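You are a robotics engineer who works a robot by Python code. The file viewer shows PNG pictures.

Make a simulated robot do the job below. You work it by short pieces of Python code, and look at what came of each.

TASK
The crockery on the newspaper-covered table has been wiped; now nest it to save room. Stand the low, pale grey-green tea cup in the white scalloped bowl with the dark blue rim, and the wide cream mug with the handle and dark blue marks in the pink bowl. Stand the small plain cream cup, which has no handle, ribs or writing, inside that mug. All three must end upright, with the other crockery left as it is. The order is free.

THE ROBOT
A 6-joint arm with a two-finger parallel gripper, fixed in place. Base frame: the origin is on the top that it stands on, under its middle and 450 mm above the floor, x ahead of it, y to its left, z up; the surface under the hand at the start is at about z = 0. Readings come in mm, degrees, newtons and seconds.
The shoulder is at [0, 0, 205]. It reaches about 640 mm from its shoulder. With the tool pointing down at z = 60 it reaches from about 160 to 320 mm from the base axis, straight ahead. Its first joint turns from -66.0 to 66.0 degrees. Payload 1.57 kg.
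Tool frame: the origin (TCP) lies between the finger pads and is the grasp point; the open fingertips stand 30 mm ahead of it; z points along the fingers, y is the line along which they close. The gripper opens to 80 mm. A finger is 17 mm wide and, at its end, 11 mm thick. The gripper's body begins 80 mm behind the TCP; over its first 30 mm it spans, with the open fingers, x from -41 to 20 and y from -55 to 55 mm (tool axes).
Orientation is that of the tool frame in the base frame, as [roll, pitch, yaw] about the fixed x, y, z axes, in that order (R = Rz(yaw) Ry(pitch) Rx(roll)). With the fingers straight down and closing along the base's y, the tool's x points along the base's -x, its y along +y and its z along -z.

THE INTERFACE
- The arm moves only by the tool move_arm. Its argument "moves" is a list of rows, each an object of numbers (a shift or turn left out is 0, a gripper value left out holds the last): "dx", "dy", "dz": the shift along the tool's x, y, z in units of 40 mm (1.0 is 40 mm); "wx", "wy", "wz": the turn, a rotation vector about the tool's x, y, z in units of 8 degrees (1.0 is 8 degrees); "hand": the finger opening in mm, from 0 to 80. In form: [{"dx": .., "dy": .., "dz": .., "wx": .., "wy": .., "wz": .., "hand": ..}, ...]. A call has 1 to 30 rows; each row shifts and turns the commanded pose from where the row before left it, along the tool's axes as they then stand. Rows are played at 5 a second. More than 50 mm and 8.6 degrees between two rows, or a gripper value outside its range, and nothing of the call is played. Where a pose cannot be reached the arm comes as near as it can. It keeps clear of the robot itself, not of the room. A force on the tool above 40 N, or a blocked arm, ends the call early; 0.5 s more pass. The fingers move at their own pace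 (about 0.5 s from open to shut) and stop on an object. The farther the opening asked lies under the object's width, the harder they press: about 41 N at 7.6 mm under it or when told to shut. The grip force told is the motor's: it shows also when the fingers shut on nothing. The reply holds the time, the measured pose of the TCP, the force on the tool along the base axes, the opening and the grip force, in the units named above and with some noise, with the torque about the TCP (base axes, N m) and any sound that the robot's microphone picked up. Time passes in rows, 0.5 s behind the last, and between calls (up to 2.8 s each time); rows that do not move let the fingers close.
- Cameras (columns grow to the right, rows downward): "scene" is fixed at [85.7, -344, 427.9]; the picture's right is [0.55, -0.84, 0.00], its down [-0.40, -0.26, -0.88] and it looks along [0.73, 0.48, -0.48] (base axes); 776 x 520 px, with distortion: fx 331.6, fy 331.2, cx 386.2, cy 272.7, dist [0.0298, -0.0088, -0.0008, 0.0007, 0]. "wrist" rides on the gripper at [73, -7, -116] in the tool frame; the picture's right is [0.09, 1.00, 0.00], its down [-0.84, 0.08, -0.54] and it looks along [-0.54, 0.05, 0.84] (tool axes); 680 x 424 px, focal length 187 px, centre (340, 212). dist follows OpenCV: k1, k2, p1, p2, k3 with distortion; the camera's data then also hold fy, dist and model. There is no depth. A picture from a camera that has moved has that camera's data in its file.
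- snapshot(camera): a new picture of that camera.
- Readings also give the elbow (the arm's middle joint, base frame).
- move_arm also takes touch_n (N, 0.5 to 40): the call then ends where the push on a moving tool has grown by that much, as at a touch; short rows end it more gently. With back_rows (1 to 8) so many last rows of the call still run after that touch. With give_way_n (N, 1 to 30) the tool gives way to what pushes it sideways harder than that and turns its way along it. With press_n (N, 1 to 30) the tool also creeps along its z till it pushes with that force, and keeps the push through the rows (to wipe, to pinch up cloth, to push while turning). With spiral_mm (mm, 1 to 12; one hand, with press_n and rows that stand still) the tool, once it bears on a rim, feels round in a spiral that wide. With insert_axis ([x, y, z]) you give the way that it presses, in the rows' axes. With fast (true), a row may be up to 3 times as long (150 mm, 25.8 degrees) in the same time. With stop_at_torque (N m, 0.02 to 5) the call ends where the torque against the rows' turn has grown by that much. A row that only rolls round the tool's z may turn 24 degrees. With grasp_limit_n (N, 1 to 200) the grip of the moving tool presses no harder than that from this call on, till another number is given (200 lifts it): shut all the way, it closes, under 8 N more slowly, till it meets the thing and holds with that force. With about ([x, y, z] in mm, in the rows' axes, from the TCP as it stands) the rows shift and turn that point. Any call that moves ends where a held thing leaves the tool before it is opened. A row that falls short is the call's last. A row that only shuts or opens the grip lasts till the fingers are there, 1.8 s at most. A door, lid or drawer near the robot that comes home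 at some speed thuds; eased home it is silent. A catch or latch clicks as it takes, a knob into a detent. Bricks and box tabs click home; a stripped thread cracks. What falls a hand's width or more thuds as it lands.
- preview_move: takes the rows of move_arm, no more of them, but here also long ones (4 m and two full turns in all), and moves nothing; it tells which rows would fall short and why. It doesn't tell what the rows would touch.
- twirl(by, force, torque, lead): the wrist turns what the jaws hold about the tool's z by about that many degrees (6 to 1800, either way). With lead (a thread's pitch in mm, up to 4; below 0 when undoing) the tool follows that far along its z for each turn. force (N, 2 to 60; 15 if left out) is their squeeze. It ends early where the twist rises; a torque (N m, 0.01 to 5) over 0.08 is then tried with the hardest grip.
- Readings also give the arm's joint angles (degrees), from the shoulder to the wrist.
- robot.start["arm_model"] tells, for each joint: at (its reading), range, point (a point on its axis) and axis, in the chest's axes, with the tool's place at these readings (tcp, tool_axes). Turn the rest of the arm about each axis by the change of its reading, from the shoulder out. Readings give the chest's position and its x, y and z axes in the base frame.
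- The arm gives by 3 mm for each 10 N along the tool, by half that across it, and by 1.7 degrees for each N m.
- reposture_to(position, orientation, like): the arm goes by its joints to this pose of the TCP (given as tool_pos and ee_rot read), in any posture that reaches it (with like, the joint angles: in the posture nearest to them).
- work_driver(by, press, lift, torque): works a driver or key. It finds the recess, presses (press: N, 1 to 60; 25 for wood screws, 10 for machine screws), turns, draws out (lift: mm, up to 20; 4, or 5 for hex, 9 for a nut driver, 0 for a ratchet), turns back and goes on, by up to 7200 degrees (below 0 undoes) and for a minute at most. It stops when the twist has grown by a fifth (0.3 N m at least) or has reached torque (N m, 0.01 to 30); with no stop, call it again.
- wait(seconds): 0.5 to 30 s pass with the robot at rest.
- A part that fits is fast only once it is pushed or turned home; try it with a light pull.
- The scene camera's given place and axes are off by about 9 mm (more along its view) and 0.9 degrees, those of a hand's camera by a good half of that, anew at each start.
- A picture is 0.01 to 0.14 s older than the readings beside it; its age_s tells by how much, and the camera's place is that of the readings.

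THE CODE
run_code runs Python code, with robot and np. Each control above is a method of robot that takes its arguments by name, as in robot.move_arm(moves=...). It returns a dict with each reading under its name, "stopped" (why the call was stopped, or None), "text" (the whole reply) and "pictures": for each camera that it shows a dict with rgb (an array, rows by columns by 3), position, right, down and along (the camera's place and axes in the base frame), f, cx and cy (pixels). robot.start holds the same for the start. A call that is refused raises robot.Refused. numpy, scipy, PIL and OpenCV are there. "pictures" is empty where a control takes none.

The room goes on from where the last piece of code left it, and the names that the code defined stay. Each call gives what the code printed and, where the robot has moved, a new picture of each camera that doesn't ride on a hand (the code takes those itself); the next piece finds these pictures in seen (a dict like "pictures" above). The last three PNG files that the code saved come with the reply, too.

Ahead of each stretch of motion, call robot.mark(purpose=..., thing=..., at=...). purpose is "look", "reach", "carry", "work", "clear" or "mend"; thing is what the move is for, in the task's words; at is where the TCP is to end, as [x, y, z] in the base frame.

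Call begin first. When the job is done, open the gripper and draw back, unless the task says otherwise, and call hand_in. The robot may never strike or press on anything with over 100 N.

Request:
begin()

```text
The code runs in /workdir/runs/start0.
time_s: 0.0
tool_pos: [215.4, -81.3, 275.5]
ee_rot: [180.0, 0.0, -179.8]
wrist_force: [0.4, 0.1, 0.1]
ft_torque: [0.03, 0.0, 0.03]
width: 80.0
grasp_force: 0.0
joint angles: [10.7, 4.3, 0.0, 74.8, 0.0, 101.0, -10.9]
elbow: [41.1, -7.1, 427.6]
chest position: [0.3, 0.9, 205.5]
chest axes: [[1.0, 0.0004, 0.0], [-0.0004, 1.0, 0.0], [0.0, 0.0, 1.0]]
at 0 s; pictures: scene
```

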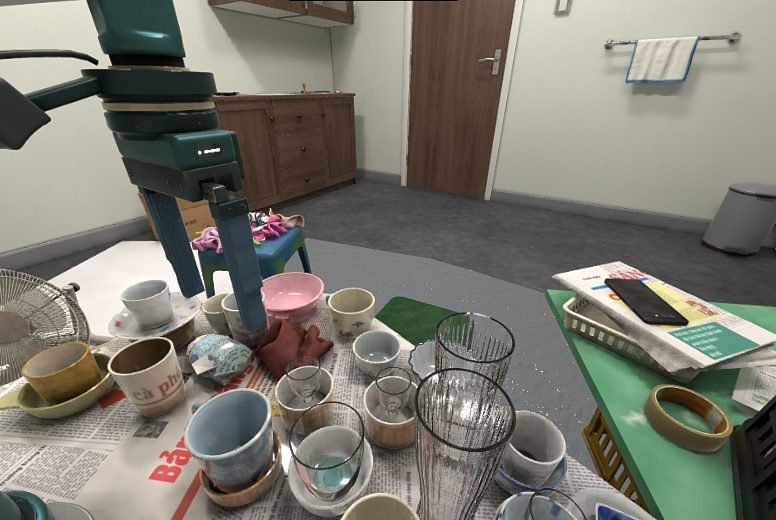

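```python
from PIL import Image
import cv2
print(robot.start.keys())
print(robot.start['arm_model'])
s=robot.snapshot(camera='scene'); w=robot.snapshot(camera='wrist')
print(s.keys()); print(s['text']); print(w['text'])
S0=s['pictures']['scene']; W0=w['pictures']['wrist']
print({k:v for k,v in S0.items() if k!='rgb'}); print({k:v for k,v in W0.items() if k!='rgb'})
Image.fromarray(W0['rgb']).resize((1360*1,848),Image.LANCZOS).save('w0.png')
Image.fromarray(S0['rgb']).crop((160,230,600,520)).resize((1540,1015),Image.LANCZOS).save('s0.png')
```

```text
dict_keys(['stopped', 'text', 'time_s', 'tool_pos', 'ee_rot', 'wrist_force', 'ft_torque', 'width', 'grasp_force', 'joint angles', 'elbow', 'chest position', 'chest axes', 'pictures', 'arm_model'])
{'at': [10.72, 4.27, 0.0, 74.76, -0.02, 100.96, -10.86], 'range': [[-64.0, 64.0], [-84.0, 118.0], [0.0, 0.0], [2.0, 147.0], [-164.0, 164.0], [-115.0, 115.0], [-172.0, 172.0]], 'point': [[0.0, 0.0, -105.0], [0.0, 0.0, 0.0], [5.0, -0.9, 67.9], [39.6, -7.5, 224.4], [94.8, -17.9, 259.2], [214.0, -81.7, 284.3], [214.0, -81.7, 225.3]], 'axis': [[0.0, 0.0, -1.0], [0.186, 0.9825, 0.0], [0.0, 0.0, 0.0], [0.186, 0.9825, 0.0], [0.9646, -0.1826, 0.1904], [0.1861, 0.9825, -0.0004], [0.0002, -0.0004, -1.0]], 'slides': [False, False, False, False, False, False, False], 'tcp': [214.1, -81.7, 70.3], 'tool_axes': [[-1.0, -0.0024, -0.0002], [-0.0024, 1.0, -0.0004], [0.0002, -0.0004, -1.0]]}
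dict_keys(['stopped', 'text', 'taken', 'pictures'])
taken
taken
{'position': array([  85.7, -344. ,  427.9]), 'right': array([ 0.5482, -0.8364,  0.    ]), 'down': array([-0.3995, -0.2618, -0.8786]), 'along': array([ 0.7348,  0.4816, -0.4776]), 'f': 331.6, 'cx': 386.2, 'cy': 272.7, 'fy': 331.2, 'dist': array([ 0.0298, -0.0088, -0.0008,  0.0007,  0.    ]), 'model': 'radial', 'age_s': 0.055}
{'position': array([139.9, -88.7, 392.7]), 'right': array([-9.340e-02,  9.956e-01,  6.000e-04]), 'down': array([0.8357, 0.0782, 0.5438]), 'along': array([ 0.5414,  0.0513, -0.8393]), 'f': 186.7, 'cx': 340.0, 'cy': 212.0, 'age_s': 0.038}
at 0 s; pictures: w0.png, s0.png
```

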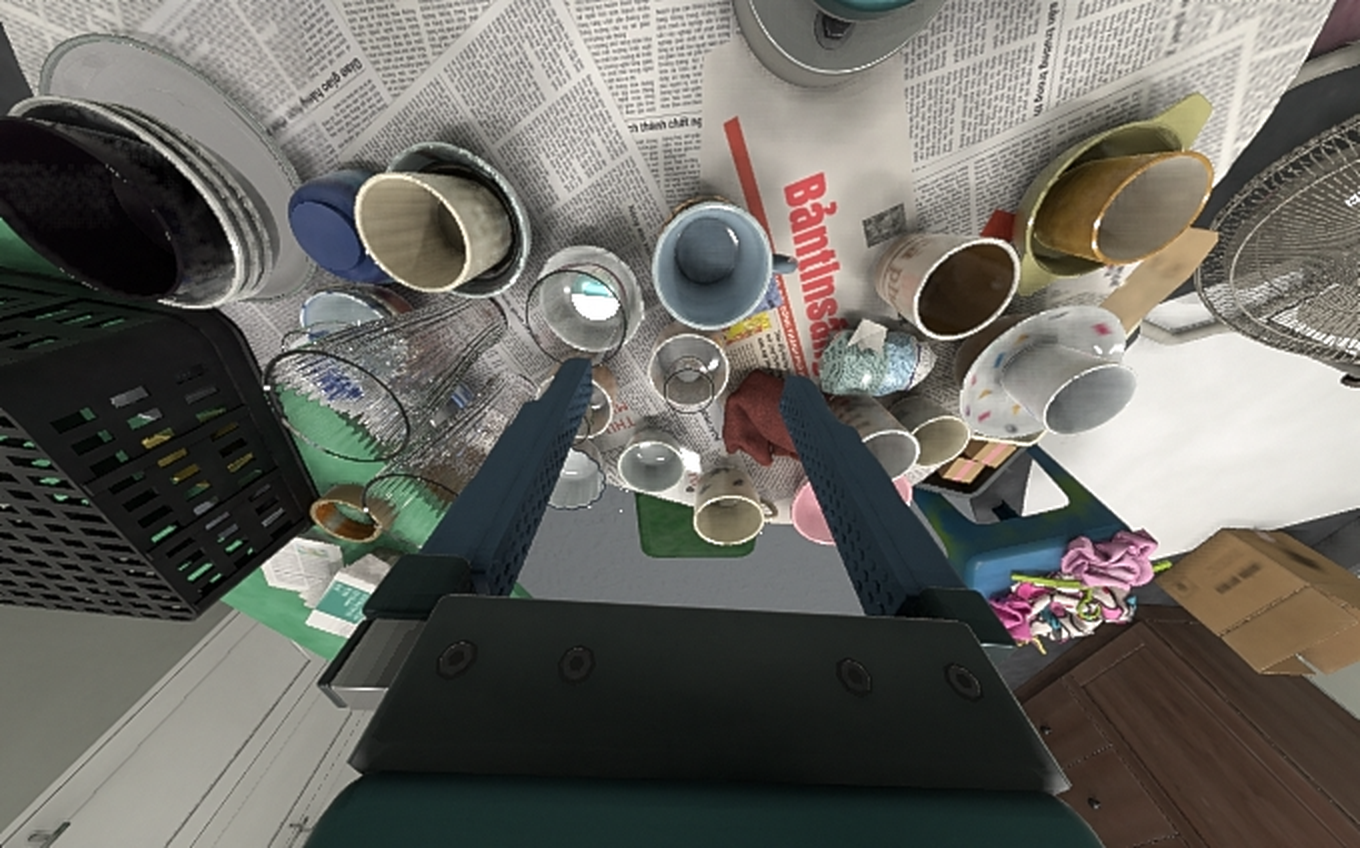

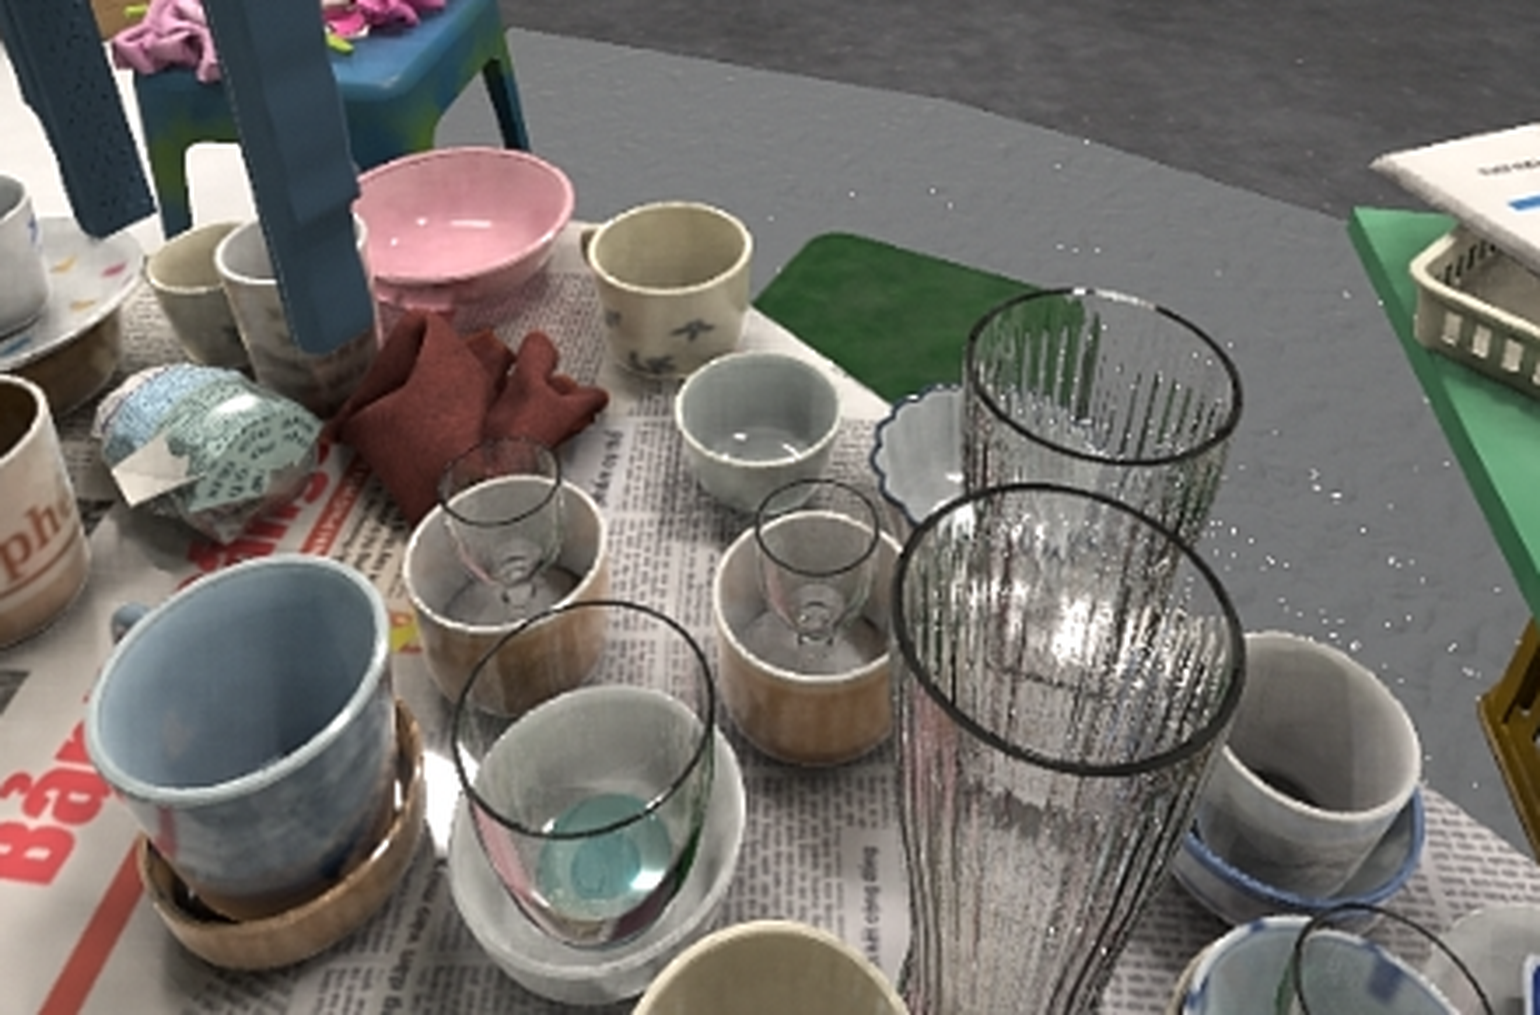

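```python
from PIL import ImageDraw
from scipy.spatial.transform import Rotation as Rot
from scipy.optimize import least_squares
def proj(c,P):
    P=np.atleast_2d(np.array(P,float))-c['position']
    x=P@c['right']/(P@c['along']); y=P@c['down']/(P@c['along'])
    if 'dist' in c:
        k1,k2,p1,p2,k3=c['dist']; r2=x*x+y*y; g=1+k1*r2+k2*r2*r2+k3*r2**3
        x,y=x*g+2*p1*x*y+p2*(r2+2*x*x), y*g+p1*(r2+2*y*y)+2*p2*x*y
    return np.stack([c['f']*x+c['cx'],c.get('fy',c['f'])*y+c['cy']],1)
def ray(c,uv):
    uv=np.atleast_2d(np.array(uv,float))
    K=np.array([[c['f'],0,c['cx']],[0,c.get('fy',c['f']),c['cy']],[0,0,1]])
    n=cv2.undistortPoints(uv.reshape(-1,1,2),K,np.array(c.get('dist',np.zeros(5)),float)).reshape(-1,2)
    d=n[:,:1]*c['right']+n[:,1:]*c['down']+c['along']
    return d/np.linalg.norm(d,axis=1,keepdims=True)
def atz(c,uv,z):
    d=ray(c,uv); t=(z-c['position'][2])/d[:,2]
    return c['position']+d*t[:,None]
def tri(obs):
    A=np.zeros((3,3)); b=np.zeros(3)
    for c,uv in obs:
        d=ray(c,uv)[0]; M=np.eye(3)-np.outer(d,d); A+=M; b+=M@c['position']
    P=np.linalg.solve(A,b)
    return P,[np.round(proj(c,P)[0]-uv,1) for c,uv in obs]
def crop(c,box,k,name,grid=10,curves=(),gain=1):
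    im=Image.fromarray(np.clip(c['rgb']*float(gain),0,255).astype(np.uint8)).crop(box); im=im.resize((im.width*k,im.height*k),Image.BICUBIC)
    d=ImageDraw.Draw(im)
    if grid:
        for u in range((box[0]//grid+1)*grid,box[2],grid):
            X=(u-box[0]+.5)*k; d.line([(X,0),(X,8)],fill=(255,255,0)); d.text((X-8,9),str(u),fill=(255,255,0))
        for v in range((box[1]//grid+1)*grid,box[3],grid):
            Y=(v-box[1]+.5)*k; d.line([(0,Y),(8,Y)],fill=(255,255,0)); d.text((10,Y-5),str(v),fill=(255,255,0))
    for P in curves:
        uv=proj(c,P) if np.shape(P)[1]==3 else np.array(P)
        for u,v in uv:
            X=(u-box[0]+.5)*k;Y=(v-box[1]+.5)*k; d.ellipse([X-1,Y-1,X+1,Y+1],fill=(255,0,0))
    im.save(name)
def circ(x,y,z,r,n=72):
    a=np.linspace(0,2*np.pi,n,endpoint=False); return np.stack([x+r*np.cos(a),y+r*np.sin(a),z+0*a],1)
crop(W0,(260,180,500,290),6,'a.png')
crop(S0,(185,255,335,365),9,'b.png')
crop(S0,(315,275,465,385),9,'c.png')
for n,a,b in [('tea',(376.5,346.5),(326,234)),('mug',(351.5,300.5),(364,259.5)),('small',(218,303),(470,222)),('pink',(290,291),(425,253)),('scal',(437,358),(287,239)),('blue',(228.5,423.5),(356,133))]:
    print(n,tri([(S0,a),(W0,b)]))
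```

```text
tea (array([430.59474242, -95.53340218,  52.02745446]), [array([-1.5,  2.6]), array([-0.4,  2.1])])
mug (array([487.3913696 ,   2.42789375,  74.44074276]), [array([-1.9,  3.4]), array([-0.4,  3. ])])
small (array([343.02632947, 198.62530238,  82.78499234]), [array([-1.4,  1.2]), array([-0.5,  1.5])])
pink (array([476.29069101, 163.65026942,  47.74168156]), [array([-1.9,  2.7]), array([-0.4,  2.6])])
scal (array([ 461.50654543, -190.59443164,   48.36802832]), [array([-2.2,  4.1]), array([-0.7,  3. ])])
blue (array([192.36641434, -61.30101432, 102.13909283]), [array([-3.3,  2.4]), array([-0.9,  2.6])])
at 0 s; pictures: a.png, b.png, c.png
```

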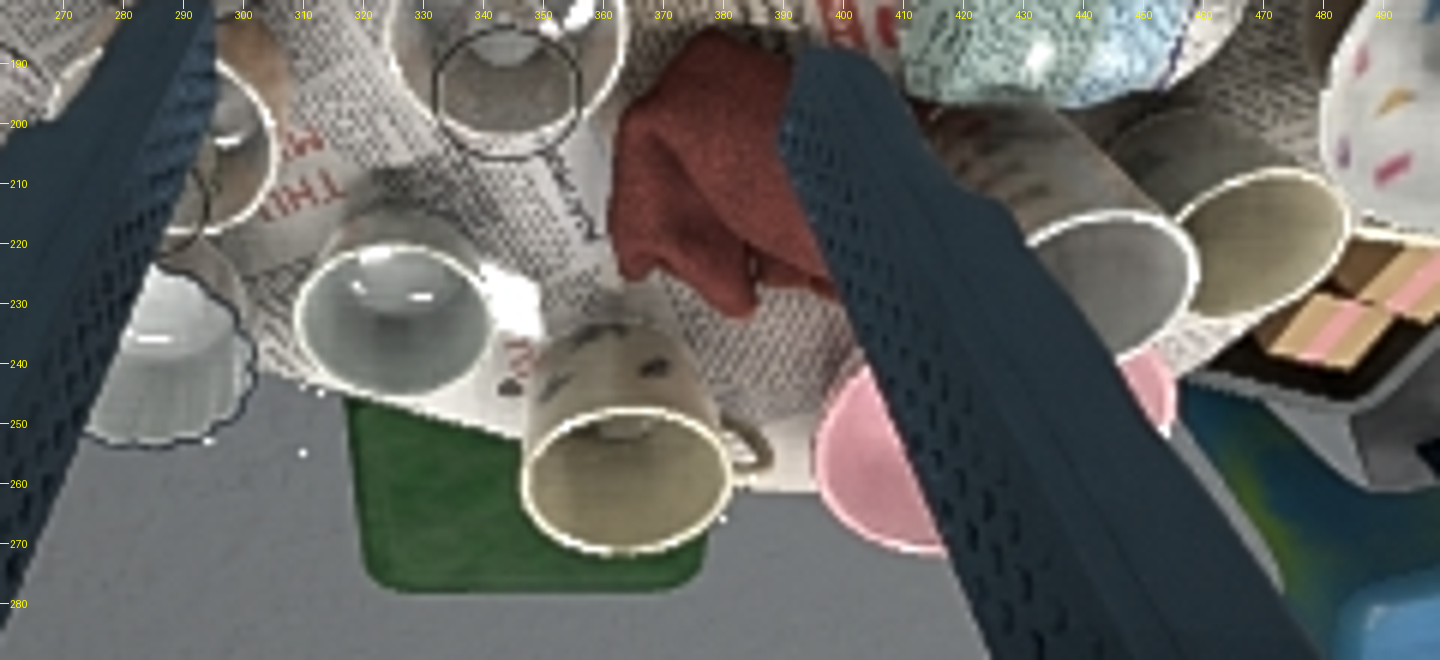

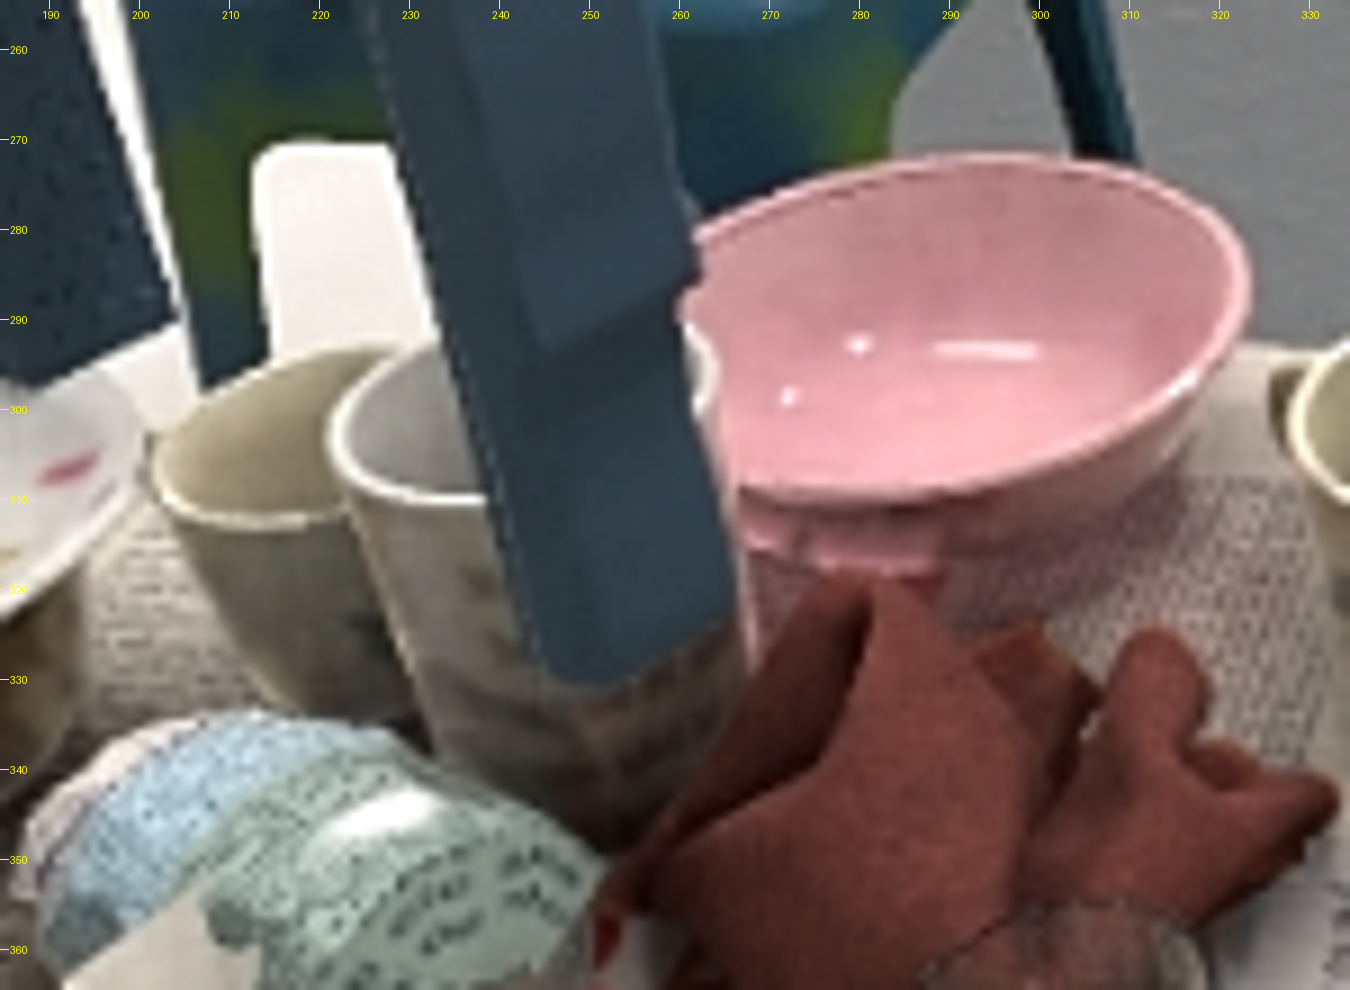

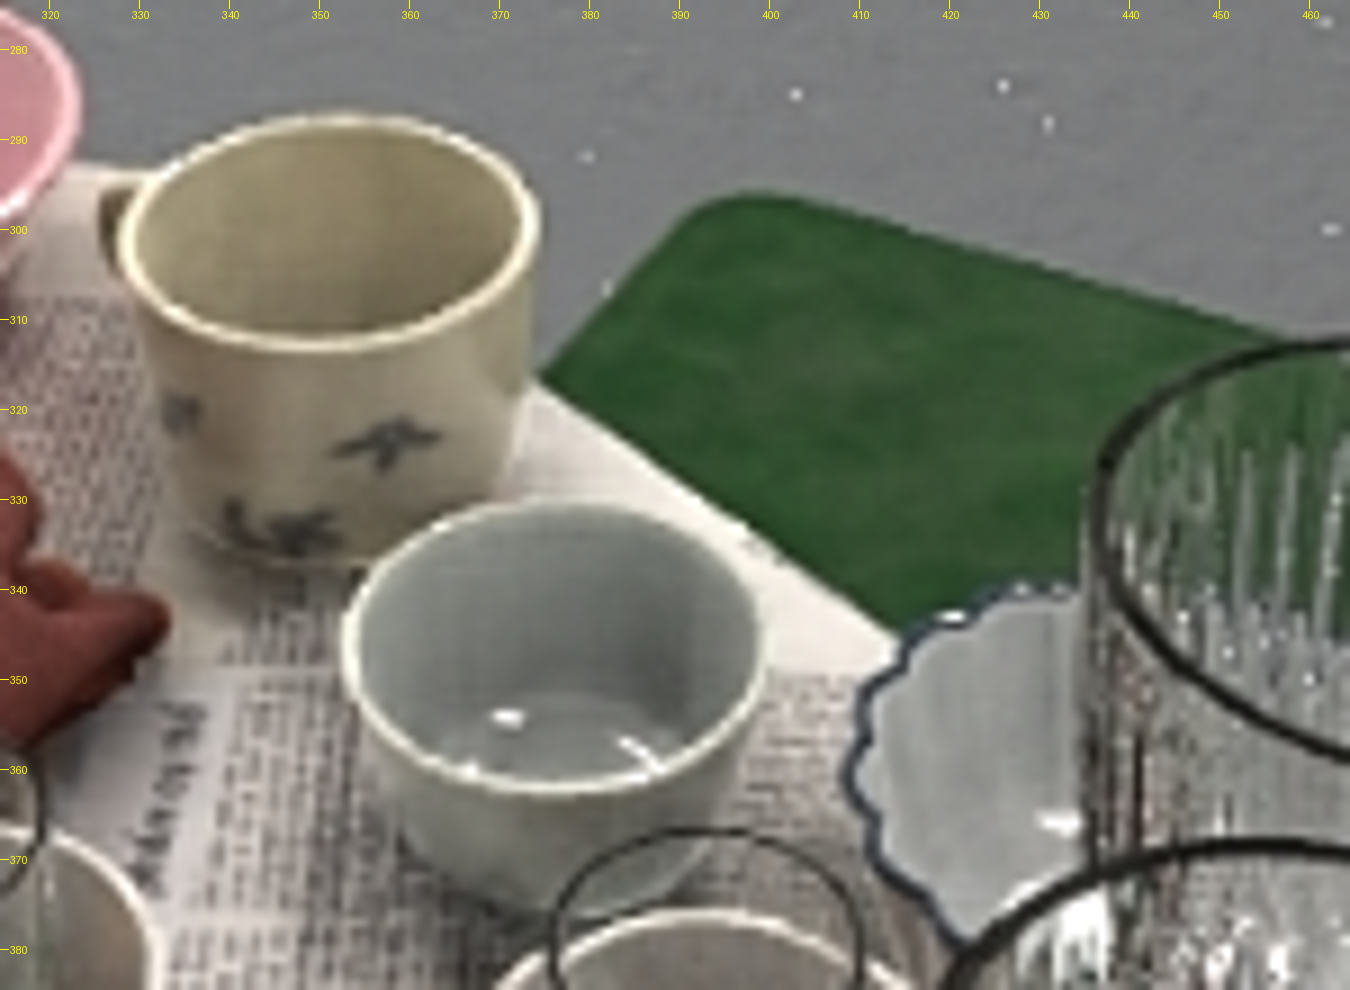

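```python
AM=robot.start['arm_model']; CP=np.array(robot.start['chest position'])
def fk(q,pts=False):
    R=np.eye(3); t=np.zeros(3); out=[]
    for i in range(7):
        ax=np.array(AM['axis'][i]); p=np.array(AM['point'][i])
        out.append(R@p+t+CP)
        if np.linalg.norm(ax)<.5: continue
        Ri=Rot.from_rotvec(ax/np.linalg.norm(ax)*np.radians(q[i]-AM['at'][i])).as_matrix()
        t=R@(p-Ri@p)+t; R=R@Ri
    P=R@np.array(AM['tcp'])+t+CP; Rt=R@np.array(AM['tool_axes']).T
    return (P,Rt,out) if pts else (P,Rt)
RG=np.array(AM['range']); idx=[0,1,3,4,5,6]
def ik(P,R,q0=None):
    q0=np.array(AM['at'] if q0 is None else q0,float)
    def f(x):
        q=np.zeros(7); q[idx]=x; p,r=fk(q)
        return np.r_[p-P,200*Rot.from_matrix(R.T@r).as_rotvec()]
    s=least_squares(f,np.clip(q0[idx],RG[idx,0]+.1,RG[idx,1]-.1),bounds=(RG[idx,0],RG[idx,1]))
    q=np.zeros(7); q[idx]=s.x
    return q,np.linalg.norm(s.fun)
def Rof(e): return Rot.from_euler('xyz',e,degrees=True).as_matrix()
RD=np.diag([-1.,1,-1])
def Rz(a): return Rot.from_euler('z',a,degrees=True).as_matrix()
def Ry(a): return Rot.from_euler('y',a,degrees=True).as_matrix()
def ori(az,tilt,roll=0):  # lean outward by tilt toward azimuth az; roll about tool z
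    return Rz(az)@Ry(-tilt)@RD@Rz(roll)
cur=dict(P=np.array(robot.start['tool_pos']),R=Rof(robot.start['ee_rot']))
def row(P0,R0,P1,R1,hand=None):
    d=R0.T@(np.array(P1)-P0)/40; w=np.degrees(Rot.from_matrix(R0.T@R1).as_rotvec())/8
    r=dict(dx=d[0],dy=d[1],dz=d[2],wx=w[0],wy=w[1],wz=w[2])
    if hand is not None: r['hand']=hand
    return {k:float(v) for k,v in r.items()}
for P in [(431,-95,40),(487,2,60),(476,164,70),(343,199,70),(461,-190,45)]:
    az=np.degrees(np.arctan2(P[1],P[0]))
    for t in [0,10,15,20,25,30,40]:
        q,e=ik(np.array(P,float),ori(az,t)); print(P,t,np.round(q),round(e,1))
for t in (0,10,20,30):
    print(t,robot.preview_move(moves=[row(cur['P'],cur['R'],(431,-95,50),ori(-10,t))])['text'])
```

```text
(431, -95, 40) 0 [ 7. 78.  0. 13. -0. 87.  5.] 13.2
(431, -95, 40) 10 [ 7. 62.  0. 47. -1. 61.  6.] 0.0
(431, -95, 40) 15 [ 7. 56.  0. 62. -2. 48.  7.] 0.0
(431, -95, 40) 20 [ 6. 51.  0. 73. -4. 36.  9.] 0.0
(431, -95, 40) 25 [ 6. 48.  0. 83. -7. 24. 12.] 0.0
(431, -95, 40) 30 [  6.  46.   0.  93. -16.  12.  21.] 0.0
(431, -95, 40) 40 [  7.  45.   0.  97.  34.  -3. -30.] 7.0
(487, 2, 60) 0 [-6. 76.  0. 13. -1. 82.  6.] 45.7
(487, 2, 60) 10 [-6. 76.  0. 13. -1. 77.  6.] 20.2
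(487, 2, 60) 15 [-6. 76.  0. 13. -2. 74.  6.] 7.5
(487, 2, 60) 20 [-6. 66.  0. 35. -2. 59.  6.] 0.0
(487, 2, 60) 25 [-6. 59.  0. 54. -4. 43.  8.] 0.0
(487, 2, 60) 30 [-6. 54.  0. 67. -6. 30. 10.] 0.0
(487, 2, 60) 40 [ -5.  49.   0.  89. -38.   4.  41.] 3.9
(476, 164, 70) 0 [-25.  75.   0.  13.  -1.  80.   6.] 57.6
(476, 164, 70) 10 [-25.  75.   0.  13.  -2.  75.   6.] 32.2
(476, 164, 70) 15 [-24.  75.   0.  13.  -2.  72.   6.] 19.5
(476, 164, 70) 20 [-24.  76.   0.  13.  -2.  70.   6.] 6.8
(476, 164, 70) 25 [-25.  65.   0.  36.  -3.  53.   7.] 0.0
(476, 164, 70) 30 [-25.  58.   0.  54.  -5.  38.   9.] 0.0
(476, 164, 70) 40 [-25.  51.   0.  79. -21.  11.  25.] 0.0
(343, 199, 70) 0 [-36.  56.   0.  49.   0.  75.   6.] 0.0
(343, 199, 70) 10 [-36.  44.   0.  74.  -1.  51.   7.] 0.0
(343, 199, 70) 15 [-37.  40.   0.  84.  -3.  41.   8.] 0.0
(343, 199, 70) 20 [-37.  37.   0.  93.  -5.  31.  11.] 0.0
(343, 199, 70) 25 [-38.  34.   0. 102.  -9.  20.  15.] 0.0
(343, 199, 70) 30 [-37.  31.   0. 113. -30.   7.  36.] 0.0
(343, 199, 70) 40 [-35.  32.   0. 109.  52.  -3. -49.] 4.1
(461, -190, 45) 0 [17. 78.  0. 13. -1. 78.  6.] 52.5
(461, -190, 45) 10 [17. 78.  0. 13. -2. 73.  6.] 27.1
(461, -190, 45) 15 [17. 78.  0. 13. -2. 70.  6.] 14.4
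(461, -190, 45) 20 [17. 79.  0. 13. -2. 68.  6.] 1.9
(461, -190, 45) 25 [17. 65.  0. 45. -3. 45.  7.] 0.0
(461, -190, 45) 30 [17. 60.  0. 60. -6. 31. 10.] 0.0
(461, -190, 45) 40 [ 18.  54.   0.  84. -38.   4.  42.] 3.0
0 would fall short: row 1 (row 1: the arm is stretched; short by 33.0 mm and 1.0 degrees; no clear posture reaches the last pose from here; it does with the tool turned by [-3.0, -15.0, 0.0] degrees about the base axes)
10 every row is in reach
20 every row is in reach
30 every row is in reach
at 0 s; pictures: scene
```

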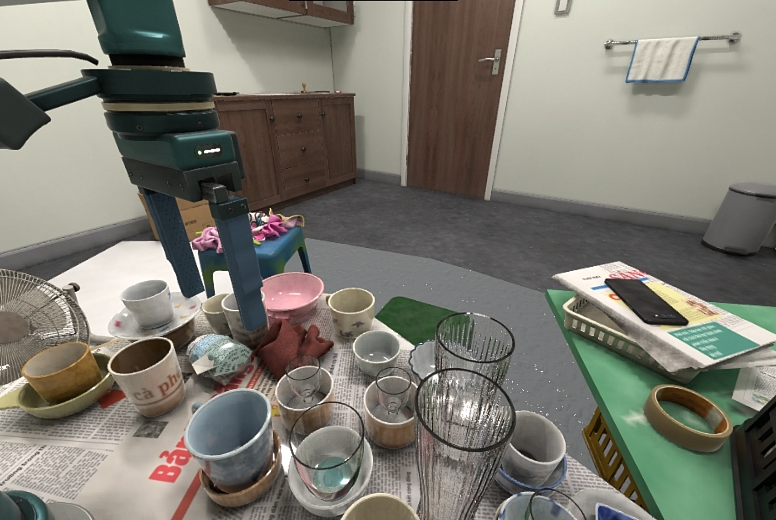

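```python
from scipy.ndimage import map_coordinates, gaussian_filter
def avg(cam,n=6):
    L=[robot.snapshot(camera=cam)['pictures'][cam] for _ in range(n)]
    c=dict(L[-1]); c['rgb']=np.mean([l['rgb'].astype(float) for l in L],0).round().astype(np.uint8); return c
S0=avg('scene'); W0=avg('wrist'); W0['tcp']=(cur['P'].copy(),cur['R'].copy())
crop(W0,(110,60,400,290),5,'a.png')
crop(S0,(270,295,600,520),4,'b.png')
crop(W0,(380,60,620,290),5,'c.png')
```

```text
at 0 s; pictures: a.png, b.png, c.png
```

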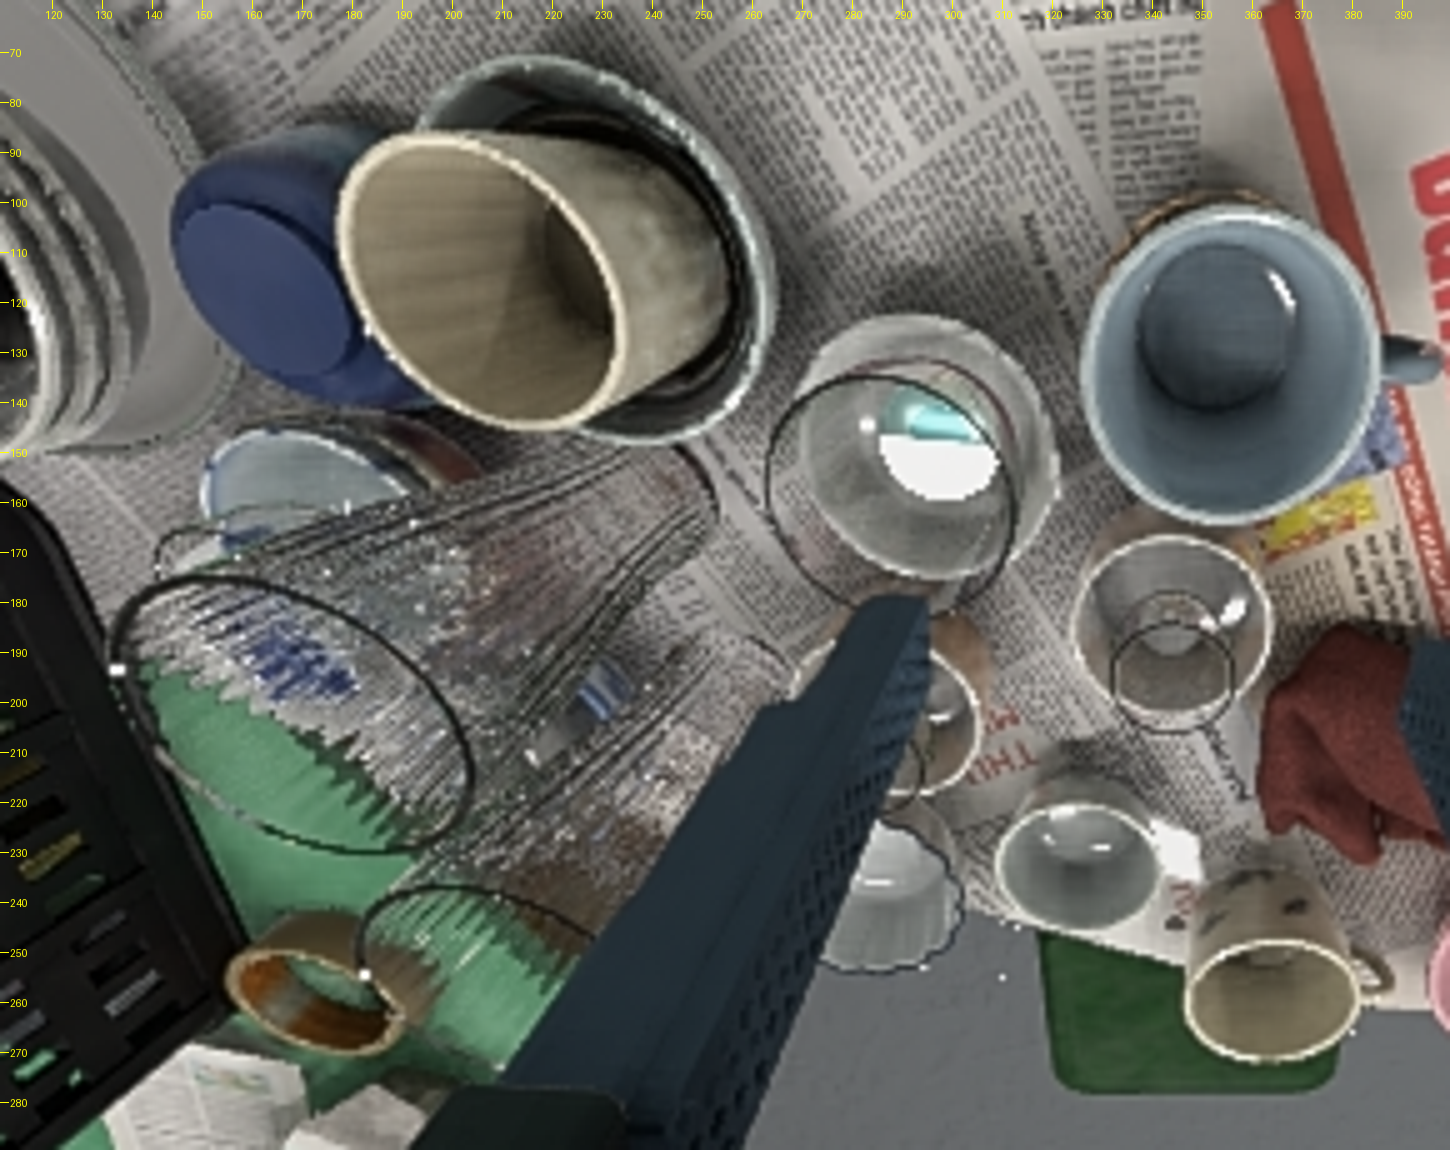

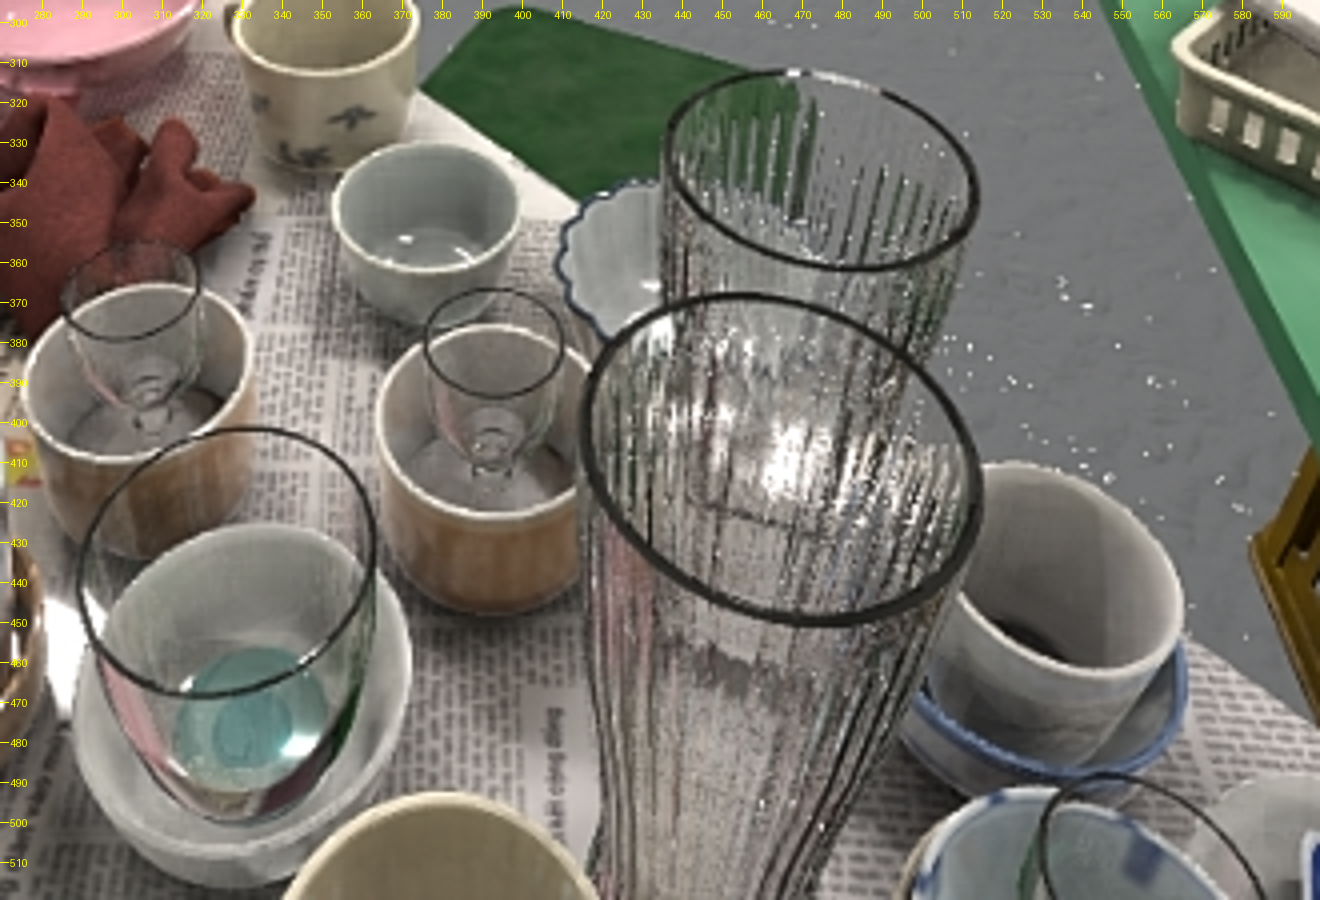

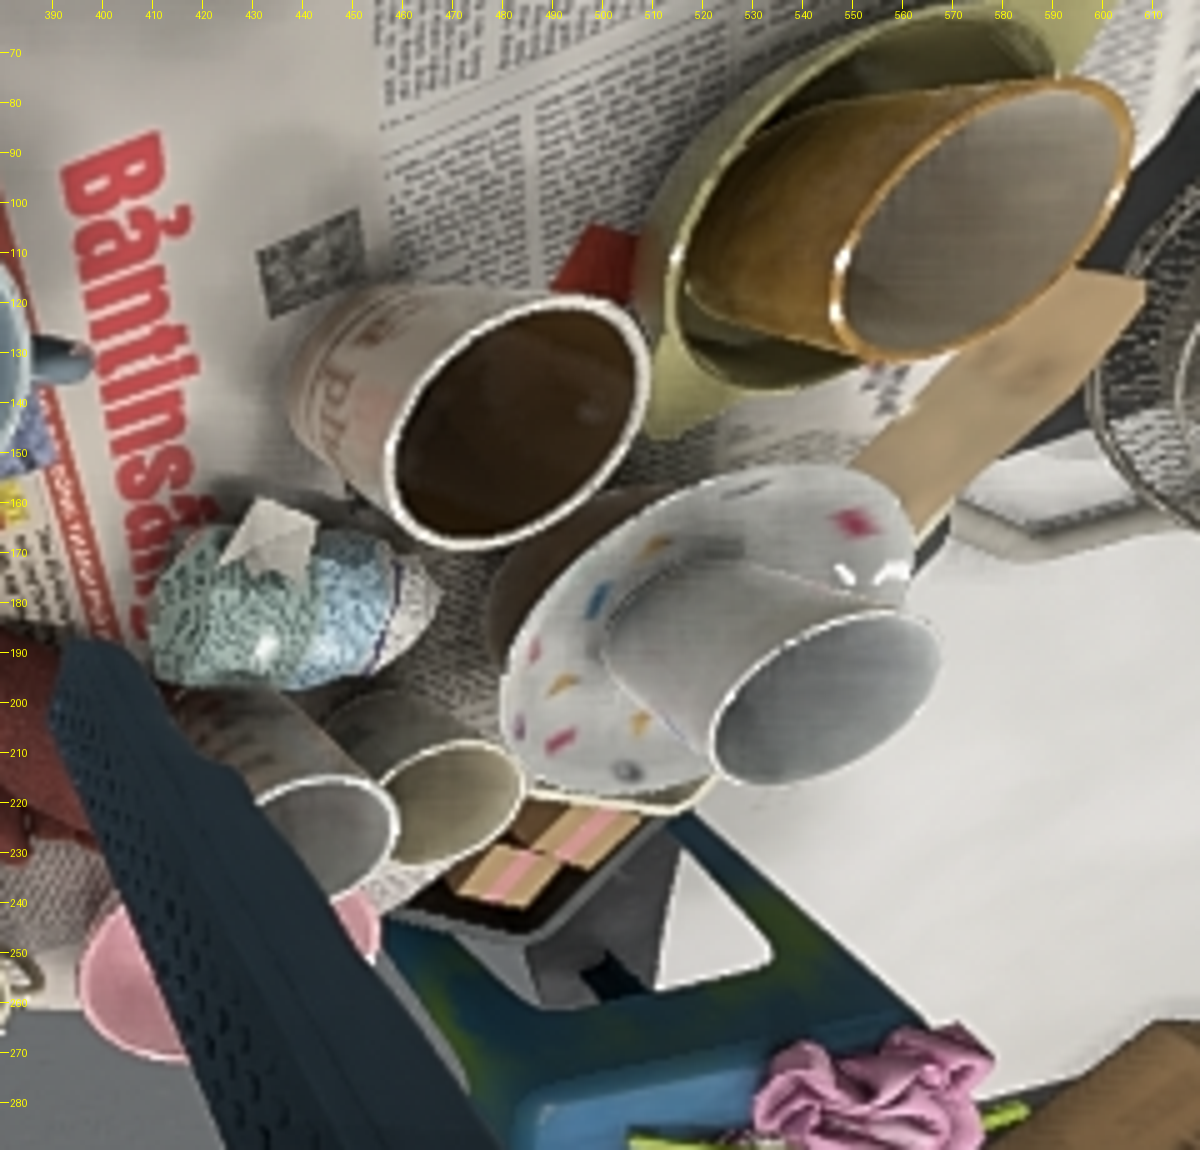

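```python
def U(box,k,pts): return np.array(pts,float)/k+np.array(box[:2])-.5
A=lambda p:U((260,180),6,p); B=lambda p:U((185,255),9,p); C=lambda p:U((315,275),9,p)
A2=lambda p:U((110,60),5,p); B2=lambda p:U((270,295),4,p); C2=lambda p:U((380,60),5,p)
CAMS={'S0':S0,'W0':W0}
OBS={
'tea':[('S0',C([(349,640),(560,502),(762,645),(550,789),(410,545),(700,545),(405,740),(705,745)])),('W0',A([(297,318),(395,246),(492,320),(395,394),(325,268),(465,268),(325,370),(463,372)]))],
'mug':[('S0',C([(127,240),(340,119),(535,220),(320,345),(200,160),(470,148),(190,315),(470,305)])),('W0',A([(524,482),(628,409),(732,480),(625,553),(555,430),(700,428),(555,533),(700,532)]))],
'small':[('S0',B([(158,468),(200,412),(290,362),(370,348),(200,513),(270,524),(340,515)])),('W0',A([(1180,218),(1230,183),(1285,171),(1335,190),(1347,220),(1310,280),(1250,310),(1205,316)]))],
'pat':[('S0',B([(335,440),(370,378),(430,347),(380,490),(470,500),(712,370),(695,330)])),('W0',A([(1032,245),(1075,222),(1125,214),(1175,232),(1196,275),(1170,325),(1120,360)]))],
'pink':[('S0',B([(705,238),(850,175),(1000,158),(1150,180),(1243,275),(1185,380),(1050,455),(850,497),(750,492)])),('W0',A([(866,368),(830,410),(817,460),(840,515),(890,545),(935,550),(1160,360),(1174,400),(1168,430)]))],
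'scal':[('S0',C([(848,770),(865,700),(910,645),(985,605),(1060,590),(870,850),(950,935)])),('W0',A([(160,265),(210,290),(243,325),(255,370),(240,410),(195,440),(140,446),(90,438)]))],
'blue':[('S0',np.array([(186,436),(271,408),(244,390),(212,459),(205,406),(253,443)],float)),('W0',A2([(1088,370),(1235,213),(1378,360),(1225,518),(1130,260),(1340,258),(1130,475),(1335,470)]))],
'g1':[('S0',B2([(586,430),(740,297),(977,500),(820,620),(640,325),(900,355),(660,555),(930,585)])),('W0',A2([(117,650),(210,577),(380,640),(472,775),(380,851),(200,790),(300,595),(440,835)]))],
'g2':[('S0',B2([(669,155),(795,73),(975,195),(850,268),(710,95),(920,112),(730,235),(940,248)])),('W0',A2([(358,950),(385,905),(450,886),(520,900),(590,935),(365,975)]))],
'wine':[('S0',B2([(81,580),(245,428),(372,535),(205,695),(130,480),(335,460),(115,665),(320,640)])),('W0',A2([(767,480),(870,376),(1016,520),(850,607),(800,400),(970,420),(795,565),(980,595)]))],
'st1':[('S0',B2([(63,300),(145,240),(201,280),(120,339),(185,315),(85,332)])),('W0',A2([(1112,675),(1172,622),(1234,675),(1172,732)]))],
'ram1':[('S0',B2([(27,395),(155,285),(250,345),(115,460),(215,420),(60,325)])),('W0',A2([(1074,625),(1170,536),(1270,625),(1172,718)]))],
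'ram2':[('S0',B2([(380,420),(495,327),(495,516),(575,497),(420,490),(420,350),(570,355)])),('W0',A2([(979,720),(935,648),(945,782),(910,794),(795,685),(830,642)]))],
'st2':[('S0',B2([(425,345),(493,289),(563,340),(495,396)])),('W0',A2([(923,770),(915,735),(910,798),(890,808)]))],
'caphe':[('S0',np.array([(108,366),(173,345),(152,337.5),(128,372.5)],float)),('W0',C2([(390,475),(570,300),(645,375),(465,545),(460,355),(590,480)]))],
}
INIT={'tea':(430,-95,52,40),'mug':(487,2,74,45),'small':(343,198,82,35),'pat':(340,130,100,38),'pink':(476,163,48,75),'scal':(461,-190,48,50),'blue':(192,-61,102,45),'g1':(230,-245,200,40),'g2':(320,-235,200,40),'wine':(215,-160,100,38),'st1':(300,-70,90,20),'ram1':(300,-70,55,42),'ram2':(330,-170,55,42),'st2':(330,-170,90,20),'caphe':(200,110,90,40)}
def adjcam(c,e):
    c=dict(c); M=np.stack([c['right'],c['down'],c['along']],1)
    c['position']=c['position']+M@e[:3]; M=M@Rot.from_rotvec(np.radians(e[3:6])).as_matrix()
    c['right'],c['down'],c['along']=M.T; return c
def cres(c,uv,p):
    pl=proj(c,circ(*p,n=180)); a=pl; b=np.roll(pl,-1,0); d=b-a
    t=np.clip(((uv[:,None]-a)*d).sum(2)/(d*d).sum(1),0,1); v=uv[:,None]-(a+t[...,None]*d)
    D=np.linalg.norm(v,axis=2); j=D.argmin(1); i=np.arange(len(uv))
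    return D[i,j]*np.sign(d[j,0]*v[i,j,1]-d[j,1]*v[i,j,0])
FIT={k:np.array(v,float) for k,v in INIT.items()}; ES=np.zeros(6); EW=np.zeros(6); PTS={}
def cam(n): return adjcam(CAMS[n],ES if n[0]=='S' else EW)
def bundle(verbose=True):
    global ES,EW
    names=list(OBS); pn=list(PTS)
    def f(x):
        cs={n:adjcam(c,x[:6] if n[0]=='S' else x[6:12]) for n,c in CAMS.items()}
        r=[x[:3]/np.array([4,4,7]),x[3:6]/.55,x[6:9]/np.array([2.5,2.5,4]),x[9:12]/.33]
        for i,n in enumerate(names):
            p=x[12+4*i:16+4*i]
            for cn,uv in OBS[n]: r.append(cres(cs[cn],uv,p)/.5)
        for i,n in enumerate(pn):
            P=x[12+4*len(names)+3*i:][:3]
            for cn,uv in PTS[n]: r.append((proj(cs[cn],P)[0]-uv)/.6)
        return np.concatenate(r)
    x0=np.r_[ES,EW,np.concatenate([FIT[n] for n in names]),np.concatenate([tri([(cam(c),uv) for c,uv in PTS[n]])[0] for n in pn]+[[]])]
    s=least_squares(f,x0,loss='soft_l1',x_scale='jac',max_nfev=40); x=s.x
    sd=np.sqrt(np.diag(np.linalg.pinv(s.jac.T@s.jac)))
    ES,EW=x[:6],x[6:12]; print('ES',ES.round(2),'EW',EW.round(2))
    for i,n in enumerate(names):
        FIT[n]=x[12+4*i:16+4*i]
        if verbose: print(n,FIT[n].round(1),sd[12+4*i:16+4*i].round(1),[(cn,round(float(np.sqrt(np.mean(cres(cam(cn),uv,FIT[n])**2))),2)) for cn,uv in OBS[n]])
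    for i,n in enumerate(pn): print(n,x[12+4*len(names)+3*i:][:3].round(1))
bundle()
```

```text
ES [-0.35  1.66  0.5  -0.77 -0.19  0.03] EW [-0.01  0.54 -0.84 -0.38  0.21  0.18]
tea [430.8 -95.1  47.7  38.5] [7.4 3.4 8.7 1. ] [('S0', 0.32), ('W0', 0.24)]
mug [494.1   7.2  66.5  43.3] [9.1 5.  8.6 1.1] [('S0', 0.36), ('W0', 0.34)]
small [354.7 215.9  61.6  32.9] [ 7.  10.2  9.6  1. ] [('S0', 0.22), ('W0', 0.14)]
pat [356.  138.4  98.   34.1] [6.5 7.9 8.3 0.9] [('S0', 0.3), ('W0', 0.21)]
pink [470.8 164.   49.   74.3] [9.2 8.4 9.4 1.9] [('S0', 0.33), ('W0', 0.24)]
scal [ 456.8 -202.4   48.5   51.4] [7.9 3.8 8.7 1.5] [('S0', 0.18), ('W0', 0.15)]
blue [195.7 -57.5  92.1  43.9] [3.3 3.2 7.4 1. ] [('S0', 0.23), ('W0', 0.3)]
g1 [ 282.7 -292.2  189.    40.3] [4.2 4.2 5.5 0.9] [('S0', 0.4), ('W0', 0.26)]
g2 [ 373.8 -267.7  189.5   40.2] [5.9 4.  5.6 1. ] [('S0', 0.4), ('W0', 0.23)]
wine [ 242.7 -161.6   97.7   39.1] [3.7 2.7 7.3 0.9] [('S0', 0.62), ('W0', 0.43)]
st1 [300.4 -64.7  92.4  22.8] [4.7 3.4 7.6 0.6] [('S0', 0.22), ('W0', 0.23)]
ram1 [298.2 -64.5  56.7  38.7] [4.8 3.4 8.3 0.9] [('S0', 0.2), ('W0', 0.24)]
ram2 [ 349.8 -179.8   55.    38.9] [5.7 3.1 8.3 1. ] [('S0', 0.55), ('W0', 0.47)]
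st2 [ 348.7 -179.8   91.5   22.5] [5.6 3.1 7.6 0.6] [('S0', 0.18), ('W0', 0.7)]
caphe [192.2 139.4  96.5  36.5] [3.8 7.9 8.5 1. ] [('S0', 0.87), ('W0', 0.84)]
at 0 s; pictures: none, as the robot has not moved
```

```python
def tp(P,R,pts): return np.array(P)+np.array(pts,float)@R.T
def boxpts(x,y,z,n=12):
    o=[]
    for a in x:
        for b in y: o+= [(a,b,c) for c in np.linspace(*z,n)]
    for a in x:
        for c in z: o+= [(a,b,c) for b in np.linspace(*y,n)]
    for b in y:
        for c in z: o+= [(a,b,c) for a in np.linspace(*x,n)]
    return np.array(o)
P,R=cur['P'],cur['R']
cv=[tp(P,R,boxpts((-8.5,8.5),(40,51),(-30,30))),tp(P,R,boxpts((-8.5,8.5),(-51,-40),(-30,30))),tp(P,R,boxpts((-41,20),(-55,55),(-110,-80))),tp(P,R,[(73,-7,-116),(74,-7,-116),(73,-6,-116)])]
crop(cam('S0'),(0,0,320,350),4,'a.png',grid=20,curves=cv,gain=1.6)
crop(cam('W0'),(150,150,550,424),3,'b.png',grid=20,curves=cv[:3],gain=1.6)
```

```text
at 0 s; pictures: a.png, b.png
```

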